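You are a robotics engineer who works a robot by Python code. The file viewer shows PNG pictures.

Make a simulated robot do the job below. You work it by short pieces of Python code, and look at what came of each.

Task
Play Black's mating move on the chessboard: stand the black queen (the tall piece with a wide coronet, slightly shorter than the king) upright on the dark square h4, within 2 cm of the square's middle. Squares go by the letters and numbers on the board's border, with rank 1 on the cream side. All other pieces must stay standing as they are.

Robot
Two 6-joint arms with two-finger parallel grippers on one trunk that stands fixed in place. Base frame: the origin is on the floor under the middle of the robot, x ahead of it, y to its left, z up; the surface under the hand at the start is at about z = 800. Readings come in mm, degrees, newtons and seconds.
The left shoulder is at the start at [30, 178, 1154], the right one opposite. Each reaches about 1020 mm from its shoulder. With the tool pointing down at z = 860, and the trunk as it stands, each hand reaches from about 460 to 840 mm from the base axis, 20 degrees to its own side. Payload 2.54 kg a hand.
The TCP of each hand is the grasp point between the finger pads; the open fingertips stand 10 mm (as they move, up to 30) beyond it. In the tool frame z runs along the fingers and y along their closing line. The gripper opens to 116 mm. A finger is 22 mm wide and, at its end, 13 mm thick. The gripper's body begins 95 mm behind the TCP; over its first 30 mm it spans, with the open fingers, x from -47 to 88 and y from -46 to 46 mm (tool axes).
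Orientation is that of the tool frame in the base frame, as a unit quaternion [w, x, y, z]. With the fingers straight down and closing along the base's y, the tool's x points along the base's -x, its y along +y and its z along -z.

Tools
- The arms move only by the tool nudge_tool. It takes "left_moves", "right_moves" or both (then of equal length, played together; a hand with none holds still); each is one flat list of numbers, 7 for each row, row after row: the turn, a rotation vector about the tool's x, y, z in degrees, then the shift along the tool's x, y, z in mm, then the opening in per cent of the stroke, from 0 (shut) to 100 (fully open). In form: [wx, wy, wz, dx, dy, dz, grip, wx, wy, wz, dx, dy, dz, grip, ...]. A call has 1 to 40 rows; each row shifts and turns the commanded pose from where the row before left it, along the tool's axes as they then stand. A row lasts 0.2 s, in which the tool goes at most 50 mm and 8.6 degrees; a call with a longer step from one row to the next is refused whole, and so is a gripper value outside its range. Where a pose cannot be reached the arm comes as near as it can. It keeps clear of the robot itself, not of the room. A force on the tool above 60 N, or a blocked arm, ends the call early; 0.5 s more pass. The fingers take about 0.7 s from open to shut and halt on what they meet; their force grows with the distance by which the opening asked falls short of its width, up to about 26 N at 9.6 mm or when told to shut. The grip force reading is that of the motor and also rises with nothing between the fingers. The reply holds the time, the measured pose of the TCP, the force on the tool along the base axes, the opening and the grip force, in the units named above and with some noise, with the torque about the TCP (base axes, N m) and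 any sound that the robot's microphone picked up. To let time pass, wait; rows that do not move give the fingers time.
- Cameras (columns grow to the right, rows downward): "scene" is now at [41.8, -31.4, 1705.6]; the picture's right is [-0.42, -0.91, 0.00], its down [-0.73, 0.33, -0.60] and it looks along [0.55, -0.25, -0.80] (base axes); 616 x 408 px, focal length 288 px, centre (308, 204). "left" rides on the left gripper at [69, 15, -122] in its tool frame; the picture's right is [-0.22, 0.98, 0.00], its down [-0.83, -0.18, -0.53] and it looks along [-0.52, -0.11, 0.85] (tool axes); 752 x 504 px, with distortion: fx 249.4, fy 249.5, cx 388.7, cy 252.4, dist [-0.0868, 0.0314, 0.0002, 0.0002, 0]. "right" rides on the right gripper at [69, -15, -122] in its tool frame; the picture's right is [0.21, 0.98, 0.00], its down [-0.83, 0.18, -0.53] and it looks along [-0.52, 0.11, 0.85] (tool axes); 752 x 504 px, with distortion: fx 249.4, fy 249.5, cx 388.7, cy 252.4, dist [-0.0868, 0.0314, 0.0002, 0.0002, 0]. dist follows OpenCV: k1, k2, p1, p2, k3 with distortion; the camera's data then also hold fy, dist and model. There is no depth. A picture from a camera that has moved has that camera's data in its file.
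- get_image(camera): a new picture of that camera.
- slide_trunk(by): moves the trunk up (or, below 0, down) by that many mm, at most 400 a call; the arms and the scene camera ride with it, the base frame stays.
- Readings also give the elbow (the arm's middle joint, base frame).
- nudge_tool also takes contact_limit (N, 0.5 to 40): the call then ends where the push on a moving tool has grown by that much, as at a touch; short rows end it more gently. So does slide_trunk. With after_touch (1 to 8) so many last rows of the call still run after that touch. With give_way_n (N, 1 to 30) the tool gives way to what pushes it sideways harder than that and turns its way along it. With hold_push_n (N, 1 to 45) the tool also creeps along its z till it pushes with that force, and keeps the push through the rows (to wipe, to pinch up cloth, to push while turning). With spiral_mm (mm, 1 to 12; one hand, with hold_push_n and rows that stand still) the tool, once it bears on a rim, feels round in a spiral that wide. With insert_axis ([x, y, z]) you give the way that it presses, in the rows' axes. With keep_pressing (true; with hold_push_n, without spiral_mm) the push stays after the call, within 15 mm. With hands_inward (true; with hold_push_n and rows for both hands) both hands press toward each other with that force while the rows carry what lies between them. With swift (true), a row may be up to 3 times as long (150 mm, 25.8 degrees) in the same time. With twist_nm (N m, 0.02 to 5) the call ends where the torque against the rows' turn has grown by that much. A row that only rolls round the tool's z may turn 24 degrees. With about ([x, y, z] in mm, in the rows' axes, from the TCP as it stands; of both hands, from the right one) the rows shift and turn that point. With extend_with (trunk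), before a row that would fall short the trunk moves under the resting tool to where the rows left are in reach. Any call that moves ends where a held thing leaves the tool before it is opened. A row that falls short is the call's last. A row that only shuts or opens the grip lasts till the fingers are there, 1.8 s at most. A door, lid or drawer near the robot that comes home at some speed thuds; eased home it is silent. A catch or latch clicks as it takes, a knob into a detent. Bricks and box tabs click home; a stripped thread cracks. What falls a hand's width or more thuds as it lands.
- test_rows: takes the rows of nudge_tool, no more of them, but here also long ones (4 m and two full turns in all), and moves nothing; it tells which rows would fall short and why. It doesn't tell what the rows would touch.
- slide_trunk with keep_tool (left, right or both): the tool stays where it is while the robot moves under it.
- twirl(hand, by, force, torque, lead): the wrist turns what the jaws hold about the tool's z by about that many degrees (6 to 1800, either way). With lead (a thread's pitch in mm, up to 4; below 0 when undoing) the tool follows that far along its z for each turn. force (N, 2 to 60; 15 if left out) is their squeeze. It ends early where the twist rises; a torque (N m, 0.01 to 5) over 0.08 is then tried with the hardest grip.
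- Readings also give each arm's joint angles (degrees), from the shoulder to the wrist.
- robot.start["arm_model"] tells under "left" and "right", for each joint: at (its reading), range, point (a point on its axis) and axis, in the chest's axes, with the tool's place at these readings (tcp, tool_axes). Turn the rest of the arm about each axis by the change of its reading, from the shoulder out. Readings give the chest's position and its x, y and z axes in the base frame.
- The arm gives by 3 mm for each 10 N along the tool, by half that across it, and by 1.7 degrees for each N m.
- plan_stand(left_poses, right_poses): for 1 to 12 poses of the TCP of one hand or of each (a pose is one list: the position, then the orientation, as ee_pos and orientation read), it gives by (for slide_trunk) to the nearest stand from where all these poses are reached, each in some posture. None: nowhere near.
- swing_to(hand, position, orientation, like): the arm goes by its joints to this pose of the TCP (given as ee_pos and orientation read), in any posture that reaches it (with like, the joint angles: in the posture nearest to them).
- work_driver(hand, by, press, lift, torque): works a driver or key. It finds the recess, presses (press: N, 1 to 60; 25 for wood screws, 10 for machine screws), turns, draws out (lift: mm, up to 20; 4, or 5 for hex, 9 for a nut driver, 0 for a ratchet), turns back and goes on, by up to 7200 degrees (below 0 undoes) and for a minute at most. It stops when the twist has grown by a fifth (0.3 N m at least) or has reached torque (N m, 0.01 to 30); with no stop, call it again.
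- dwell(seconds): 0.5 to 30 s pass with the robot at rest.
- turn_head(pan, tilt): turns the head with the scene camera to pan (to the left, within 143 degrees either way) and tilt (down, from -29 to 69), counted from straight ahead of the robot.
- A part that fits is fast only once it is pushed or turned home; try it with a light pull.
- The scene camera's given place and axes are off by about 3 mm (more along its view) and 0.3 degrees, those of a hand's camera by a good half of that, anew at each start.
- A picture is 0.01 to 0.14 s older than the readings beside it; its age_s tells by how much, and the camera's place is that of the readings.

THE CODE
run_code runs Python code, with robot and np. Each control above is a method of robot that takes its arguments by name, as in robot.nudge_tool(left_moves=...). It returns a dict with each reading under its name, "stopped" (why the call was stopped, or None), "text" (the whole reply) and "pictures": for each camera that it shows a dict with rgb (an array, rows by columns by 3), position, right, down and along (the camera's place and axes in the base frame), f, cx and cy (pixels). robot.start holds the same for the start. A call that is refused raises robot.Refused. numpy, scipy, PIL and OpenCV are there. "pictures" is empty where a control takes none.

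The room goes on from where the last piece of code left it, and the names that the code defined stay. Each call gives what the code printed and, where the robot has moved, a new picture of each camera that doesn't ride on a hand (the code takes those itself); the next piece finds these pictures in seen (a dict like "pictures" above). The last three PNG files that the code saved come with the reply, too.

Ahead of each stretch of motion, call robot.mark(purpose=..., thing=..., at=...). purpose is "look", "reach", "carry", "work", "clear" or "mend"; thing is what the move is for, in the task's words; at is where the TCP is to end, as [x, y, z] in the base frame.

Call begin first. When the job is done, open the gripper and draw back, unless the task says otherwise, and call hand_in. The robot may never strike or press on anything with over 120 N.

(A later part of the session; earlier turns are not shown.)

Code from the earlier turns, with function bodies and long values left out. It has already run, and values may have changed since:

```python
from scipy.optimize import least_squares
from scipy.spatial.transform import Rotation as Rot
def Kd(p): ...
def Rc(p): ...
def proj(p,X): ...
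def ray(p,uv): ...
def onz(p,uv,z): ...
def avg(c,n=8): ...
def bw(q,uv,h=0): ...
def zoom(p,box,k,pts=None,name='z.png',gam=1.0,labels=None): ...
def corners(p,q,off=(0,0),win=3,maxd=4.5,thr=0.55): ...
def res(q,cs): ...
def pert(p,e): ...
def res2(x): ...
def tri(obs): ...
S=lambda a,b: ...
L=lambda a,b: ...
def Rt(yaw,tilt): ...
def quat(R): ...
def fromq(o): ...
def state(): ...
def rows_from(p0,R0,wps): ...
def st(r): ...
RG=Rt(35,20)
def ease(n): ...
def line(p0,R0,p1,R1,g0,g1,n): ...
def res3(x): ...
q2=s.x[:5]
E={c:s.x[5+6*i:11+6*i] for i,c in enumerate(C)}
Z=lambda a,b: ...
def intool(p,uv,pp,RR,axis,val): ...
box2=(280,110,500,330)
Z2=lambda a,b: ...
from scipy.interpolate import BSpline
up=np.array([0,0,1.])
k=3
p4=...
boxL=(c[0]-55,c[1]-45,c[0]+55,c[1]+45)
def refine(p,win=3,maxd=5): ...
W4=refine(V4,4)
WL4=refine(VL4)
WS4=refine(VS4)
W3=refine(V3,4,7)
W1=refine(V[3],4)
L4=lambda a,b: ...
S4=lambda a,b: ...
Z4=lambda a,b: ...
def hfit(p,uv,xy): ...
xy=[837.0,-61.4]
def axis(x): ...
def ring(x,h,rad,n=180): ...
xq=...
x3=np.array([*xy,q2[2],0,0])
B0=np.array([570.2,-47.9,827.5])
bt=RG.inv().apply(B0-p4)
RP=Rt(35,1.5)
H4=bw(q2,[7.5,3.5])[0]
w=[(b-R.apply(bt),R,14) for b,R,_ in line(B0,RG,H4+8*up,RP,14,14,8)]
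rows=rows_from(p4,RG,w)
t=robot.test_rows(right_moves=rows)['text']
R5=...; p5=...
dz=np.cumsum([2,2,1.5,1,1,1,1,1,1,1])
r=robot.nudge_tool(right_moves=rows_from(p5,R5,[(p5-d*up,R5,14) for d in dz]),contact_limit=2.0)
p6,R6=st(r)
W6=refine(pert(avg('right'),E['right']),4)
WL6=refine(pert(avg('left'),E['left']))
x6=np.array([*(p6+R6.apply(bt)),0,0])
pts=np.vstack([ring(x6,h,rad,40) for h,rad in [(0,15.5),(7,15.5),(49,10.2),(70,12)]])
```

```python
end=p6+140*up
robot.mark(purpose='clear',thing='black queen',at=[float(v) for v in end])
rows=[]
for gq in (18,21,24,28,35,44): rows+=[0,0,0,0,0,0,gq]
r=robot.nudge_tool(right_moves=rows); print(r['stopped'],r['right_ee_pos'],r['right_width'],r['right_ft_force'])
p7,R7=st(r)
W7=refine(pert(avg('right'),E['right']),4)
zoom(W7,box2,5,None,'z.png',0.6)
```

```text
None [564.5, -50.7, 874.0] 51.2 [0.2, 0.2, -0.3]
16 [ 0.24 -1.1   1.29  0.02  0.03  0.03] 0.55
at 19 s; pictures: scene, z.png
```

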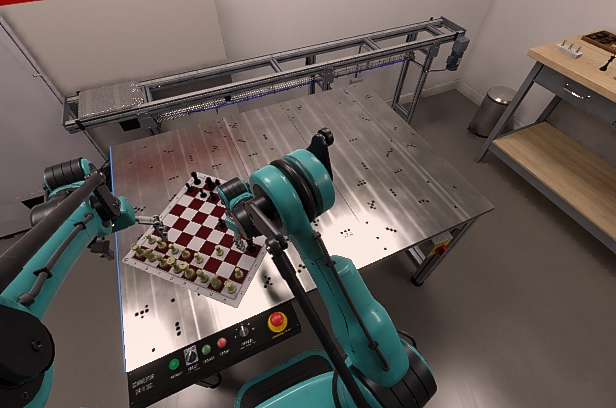

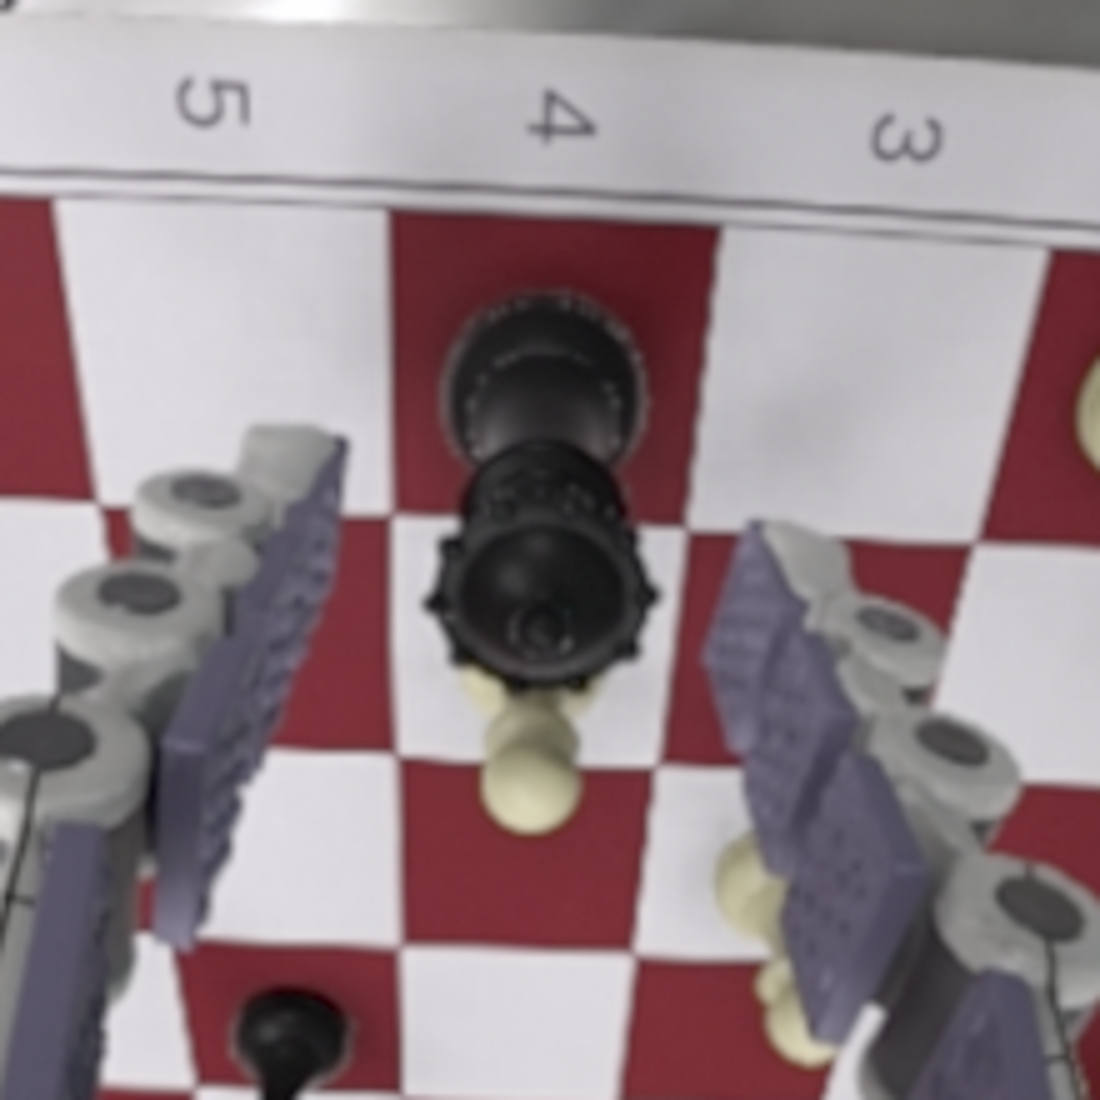

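```python
end=np.array([525,-170,1020.])
cp=np.array([p7,p7+60*up,p7+110*up,p7+140*up+0.2*(end-p7)*[1,1,0],end])
n=len(cp);sp=BSpline(np.r_[[0]*k,np.linspace(0,1,n-k+1),[1]*k],cp,k)
X=sp(np.linspace(0,1,600));sl=np.r_[0,np.cumsum(np.linalg.norm(np.diff(X,axis=0),axis=1))]
pts=np.array([[np.interp(e*sl[-1],sl,X[:,i]) for i in range(3)] for e in ease(11)])
rows=rows_from(p7,R7,[(p,R7,float(np.interp(p[2]-p7[2],[20,145],[44,100]))) for p in pts])
t=robot.test_rows(right_moves=rows)['text'];print(t)
if 'every row' in t:
    robot.mark(purpose='clear',thing='black queen',at=[float(v) for v in end])
    r=robot.nudge_tool(right_moves=rows); print(r['text'])
    WS8=refine(pert(avg('scene'),E['scene']));WL8=refine(pert(avg('left'),E['left']));W8=refine(pert(avg('right'),E['right']))
    x8=np.array([*H4,0,0]);pts=np.vstack([ring(x8,h,rad,24) for h,rad in [(0,15.5),(49,10.2),(70,12)]])
    zoom(WS8,(110,150,310,320),6,None,'s.png')
    zoom(WL8,(170,50,510,380),4,proj(WL8,pts)-.5,'l.png',0.8)
    zoom(W8,(250,100,700,400),3,proj(W8,pts)-.5,'r.png',0.8)
```

```text
every row is in reach
time_s: 21.4
left_ee_pos: [537.3, 210.3, 1070.1]
left_orientation: [-0.001, -0.001, 1.0, 0.0]
left_ft_force: [1.1, -0.5, -0.4]
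left_moment: [0.0, 0.02, -0.01]
left_width: 116.0
left_gripper_force: 0.0
left_joint angles: [3.5, 20.6, 0.0, 120.6, 0.0, 89.9, -3.6]
left_elbow: [152.3, 187.6, 1485.2]
right_ee_pos: [524.8, -168.8, 1019.7]
right_orientation: [0.015, -0.303, 0.953, 0.003]
right_ft_force: [-0.7, 1.1, 0.4]
right_moment: [-0.01, 0.04, -0.01]
right_width: 115.8
right_gripper_force: 0.0
right_joint angles: [-0.6, 22.8, 0.0, 130.8, 0.7, 88.3, -34.6]
right_elbow: [164.8, -177.1, 1478.9]
right joints allow a turn about the tool's z of: [200.0, -130.0]
trunk travel left (down, up): [-202.0, 338.0]
chest position: [2.5, -0.2, 1153.1]
chest axes: [[1.0, 0.0, -0.0029], [0.0, 1.0, -0.0001], [0.0029, 0.0001, 1.0]]
head pan, tilt: [-24.7, 52.9]
26 [ 0.07 -0.07 -0.08 -0.   -0.   -0.02] 0.58
28 [-0.28 -0.53 -1.11  0.02 -0.12 -0.06] 0.37
31 [ 0.21  0.11 -0.64 -0.    0.05  0.04] 0.65
at 21 s; pictures: scene, s.png, l.png, r.png
```

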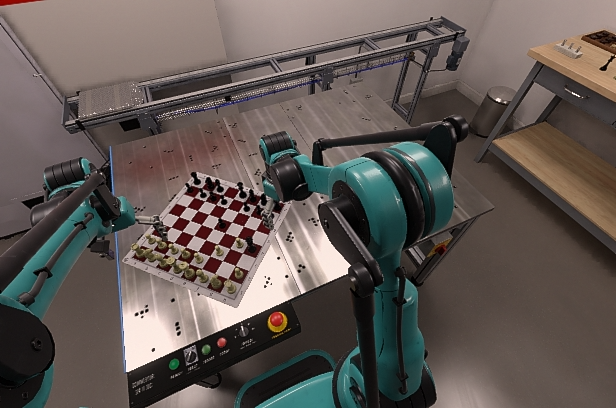

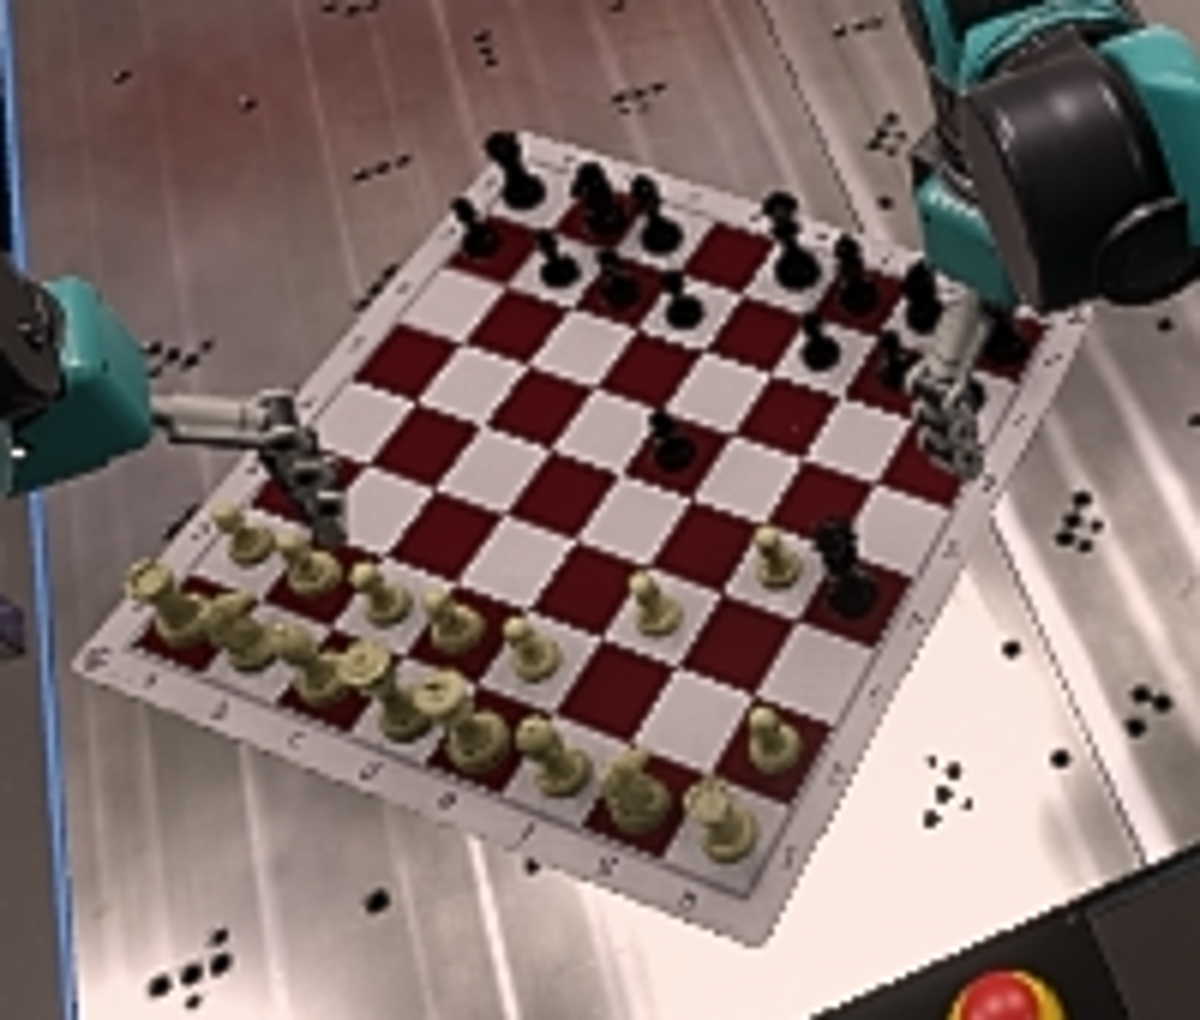

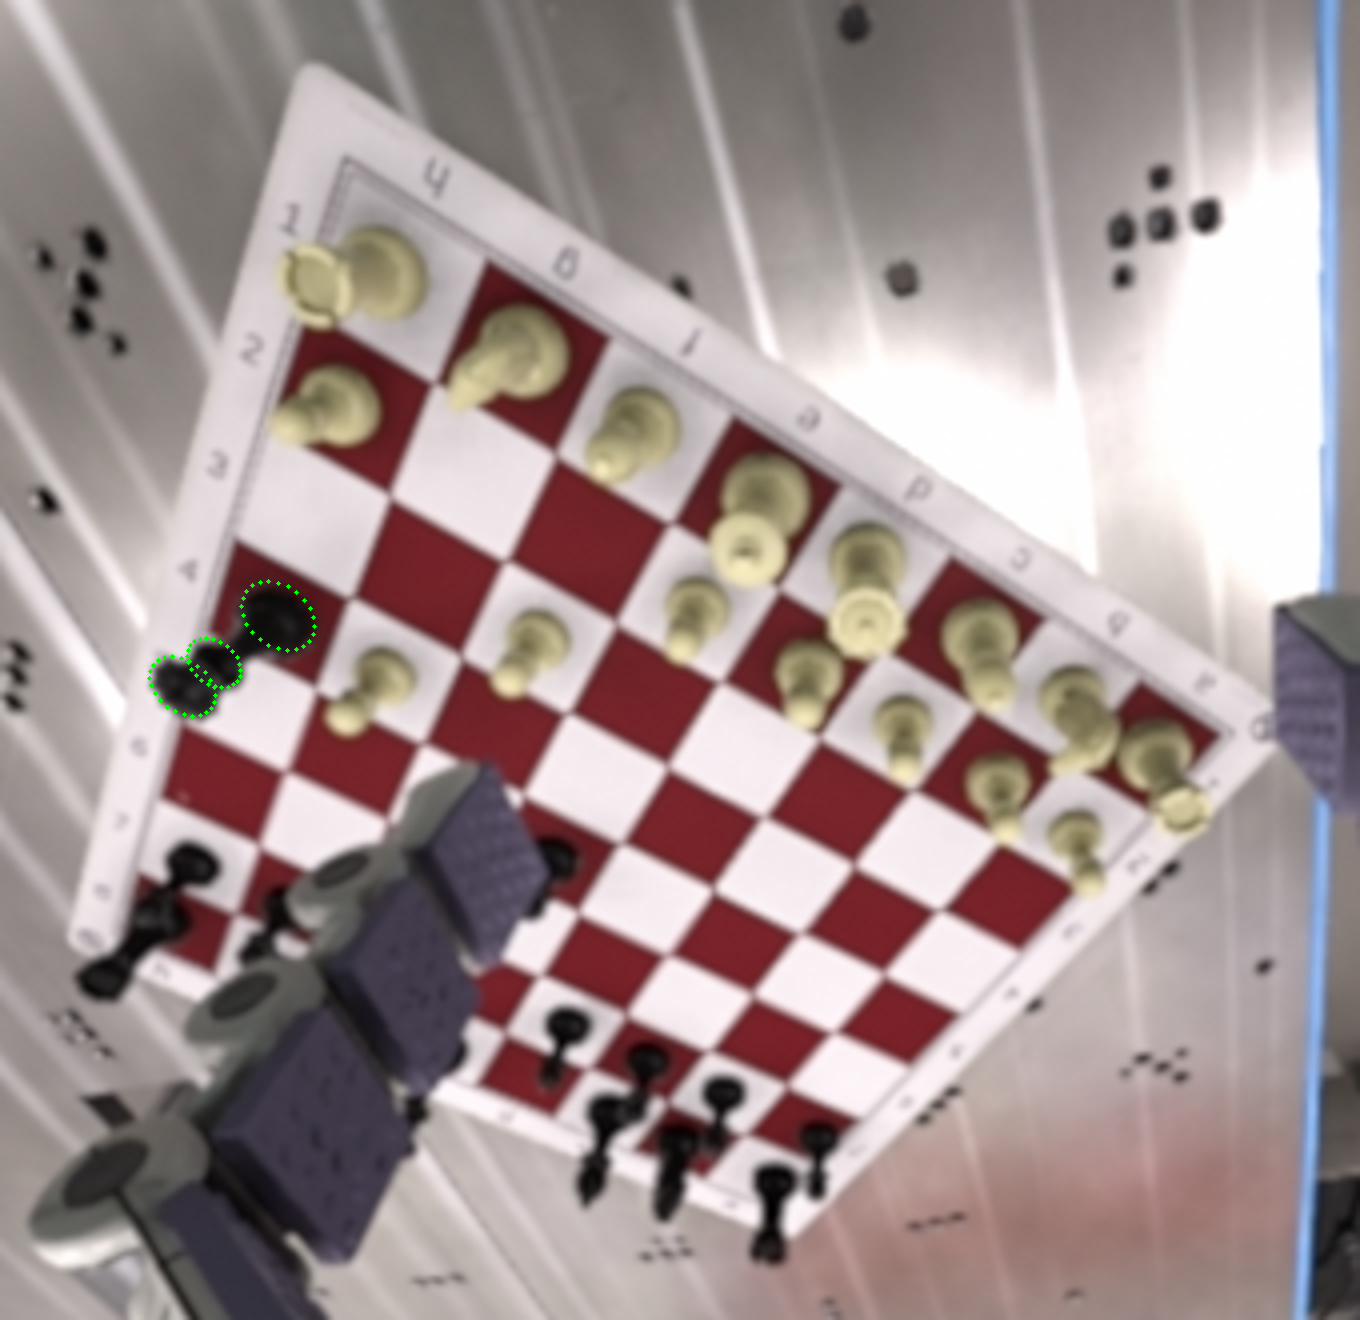

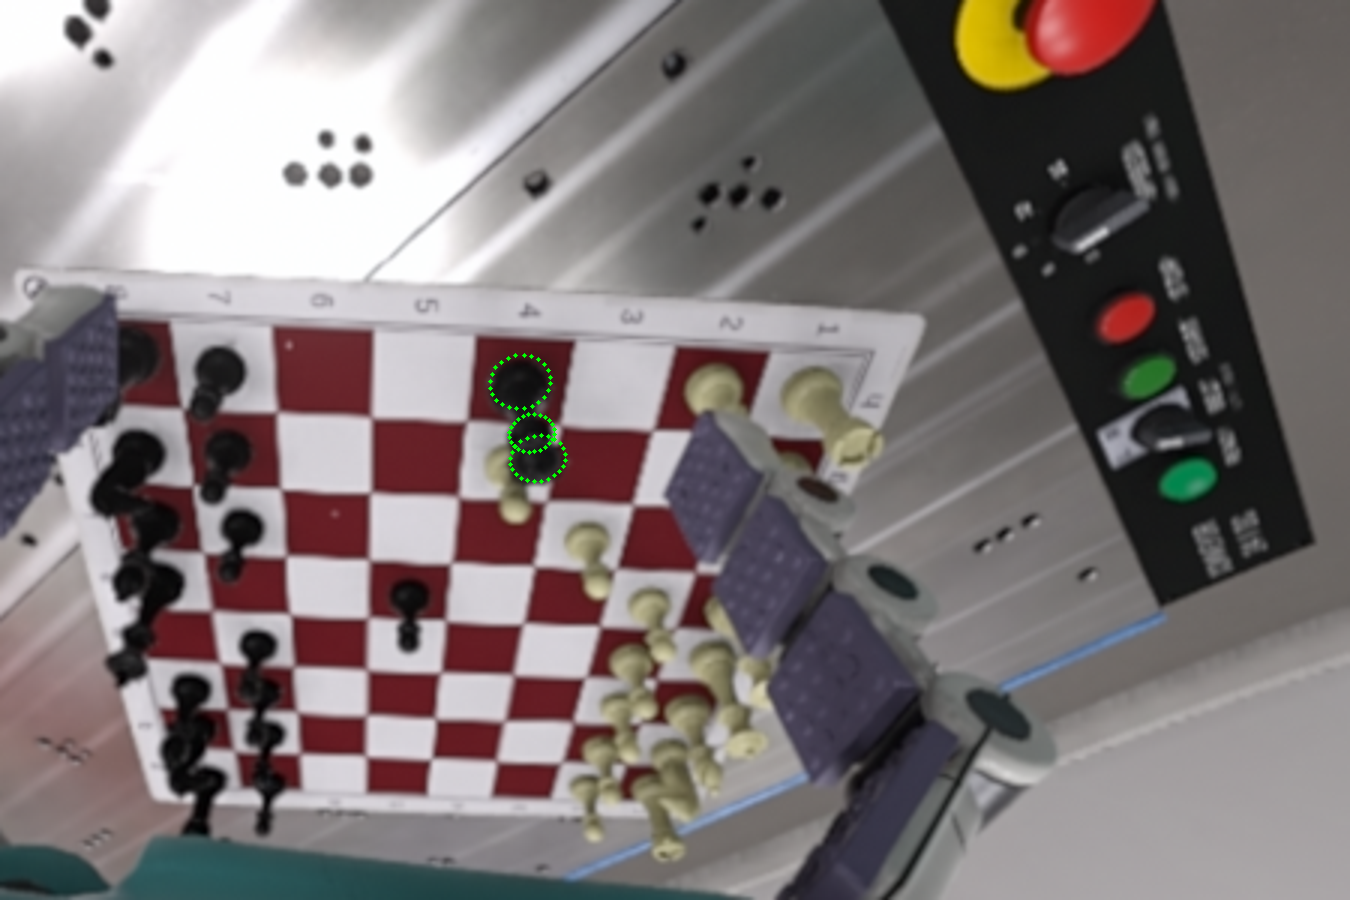

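Request:
hand_in()

```text
Handed in.
```

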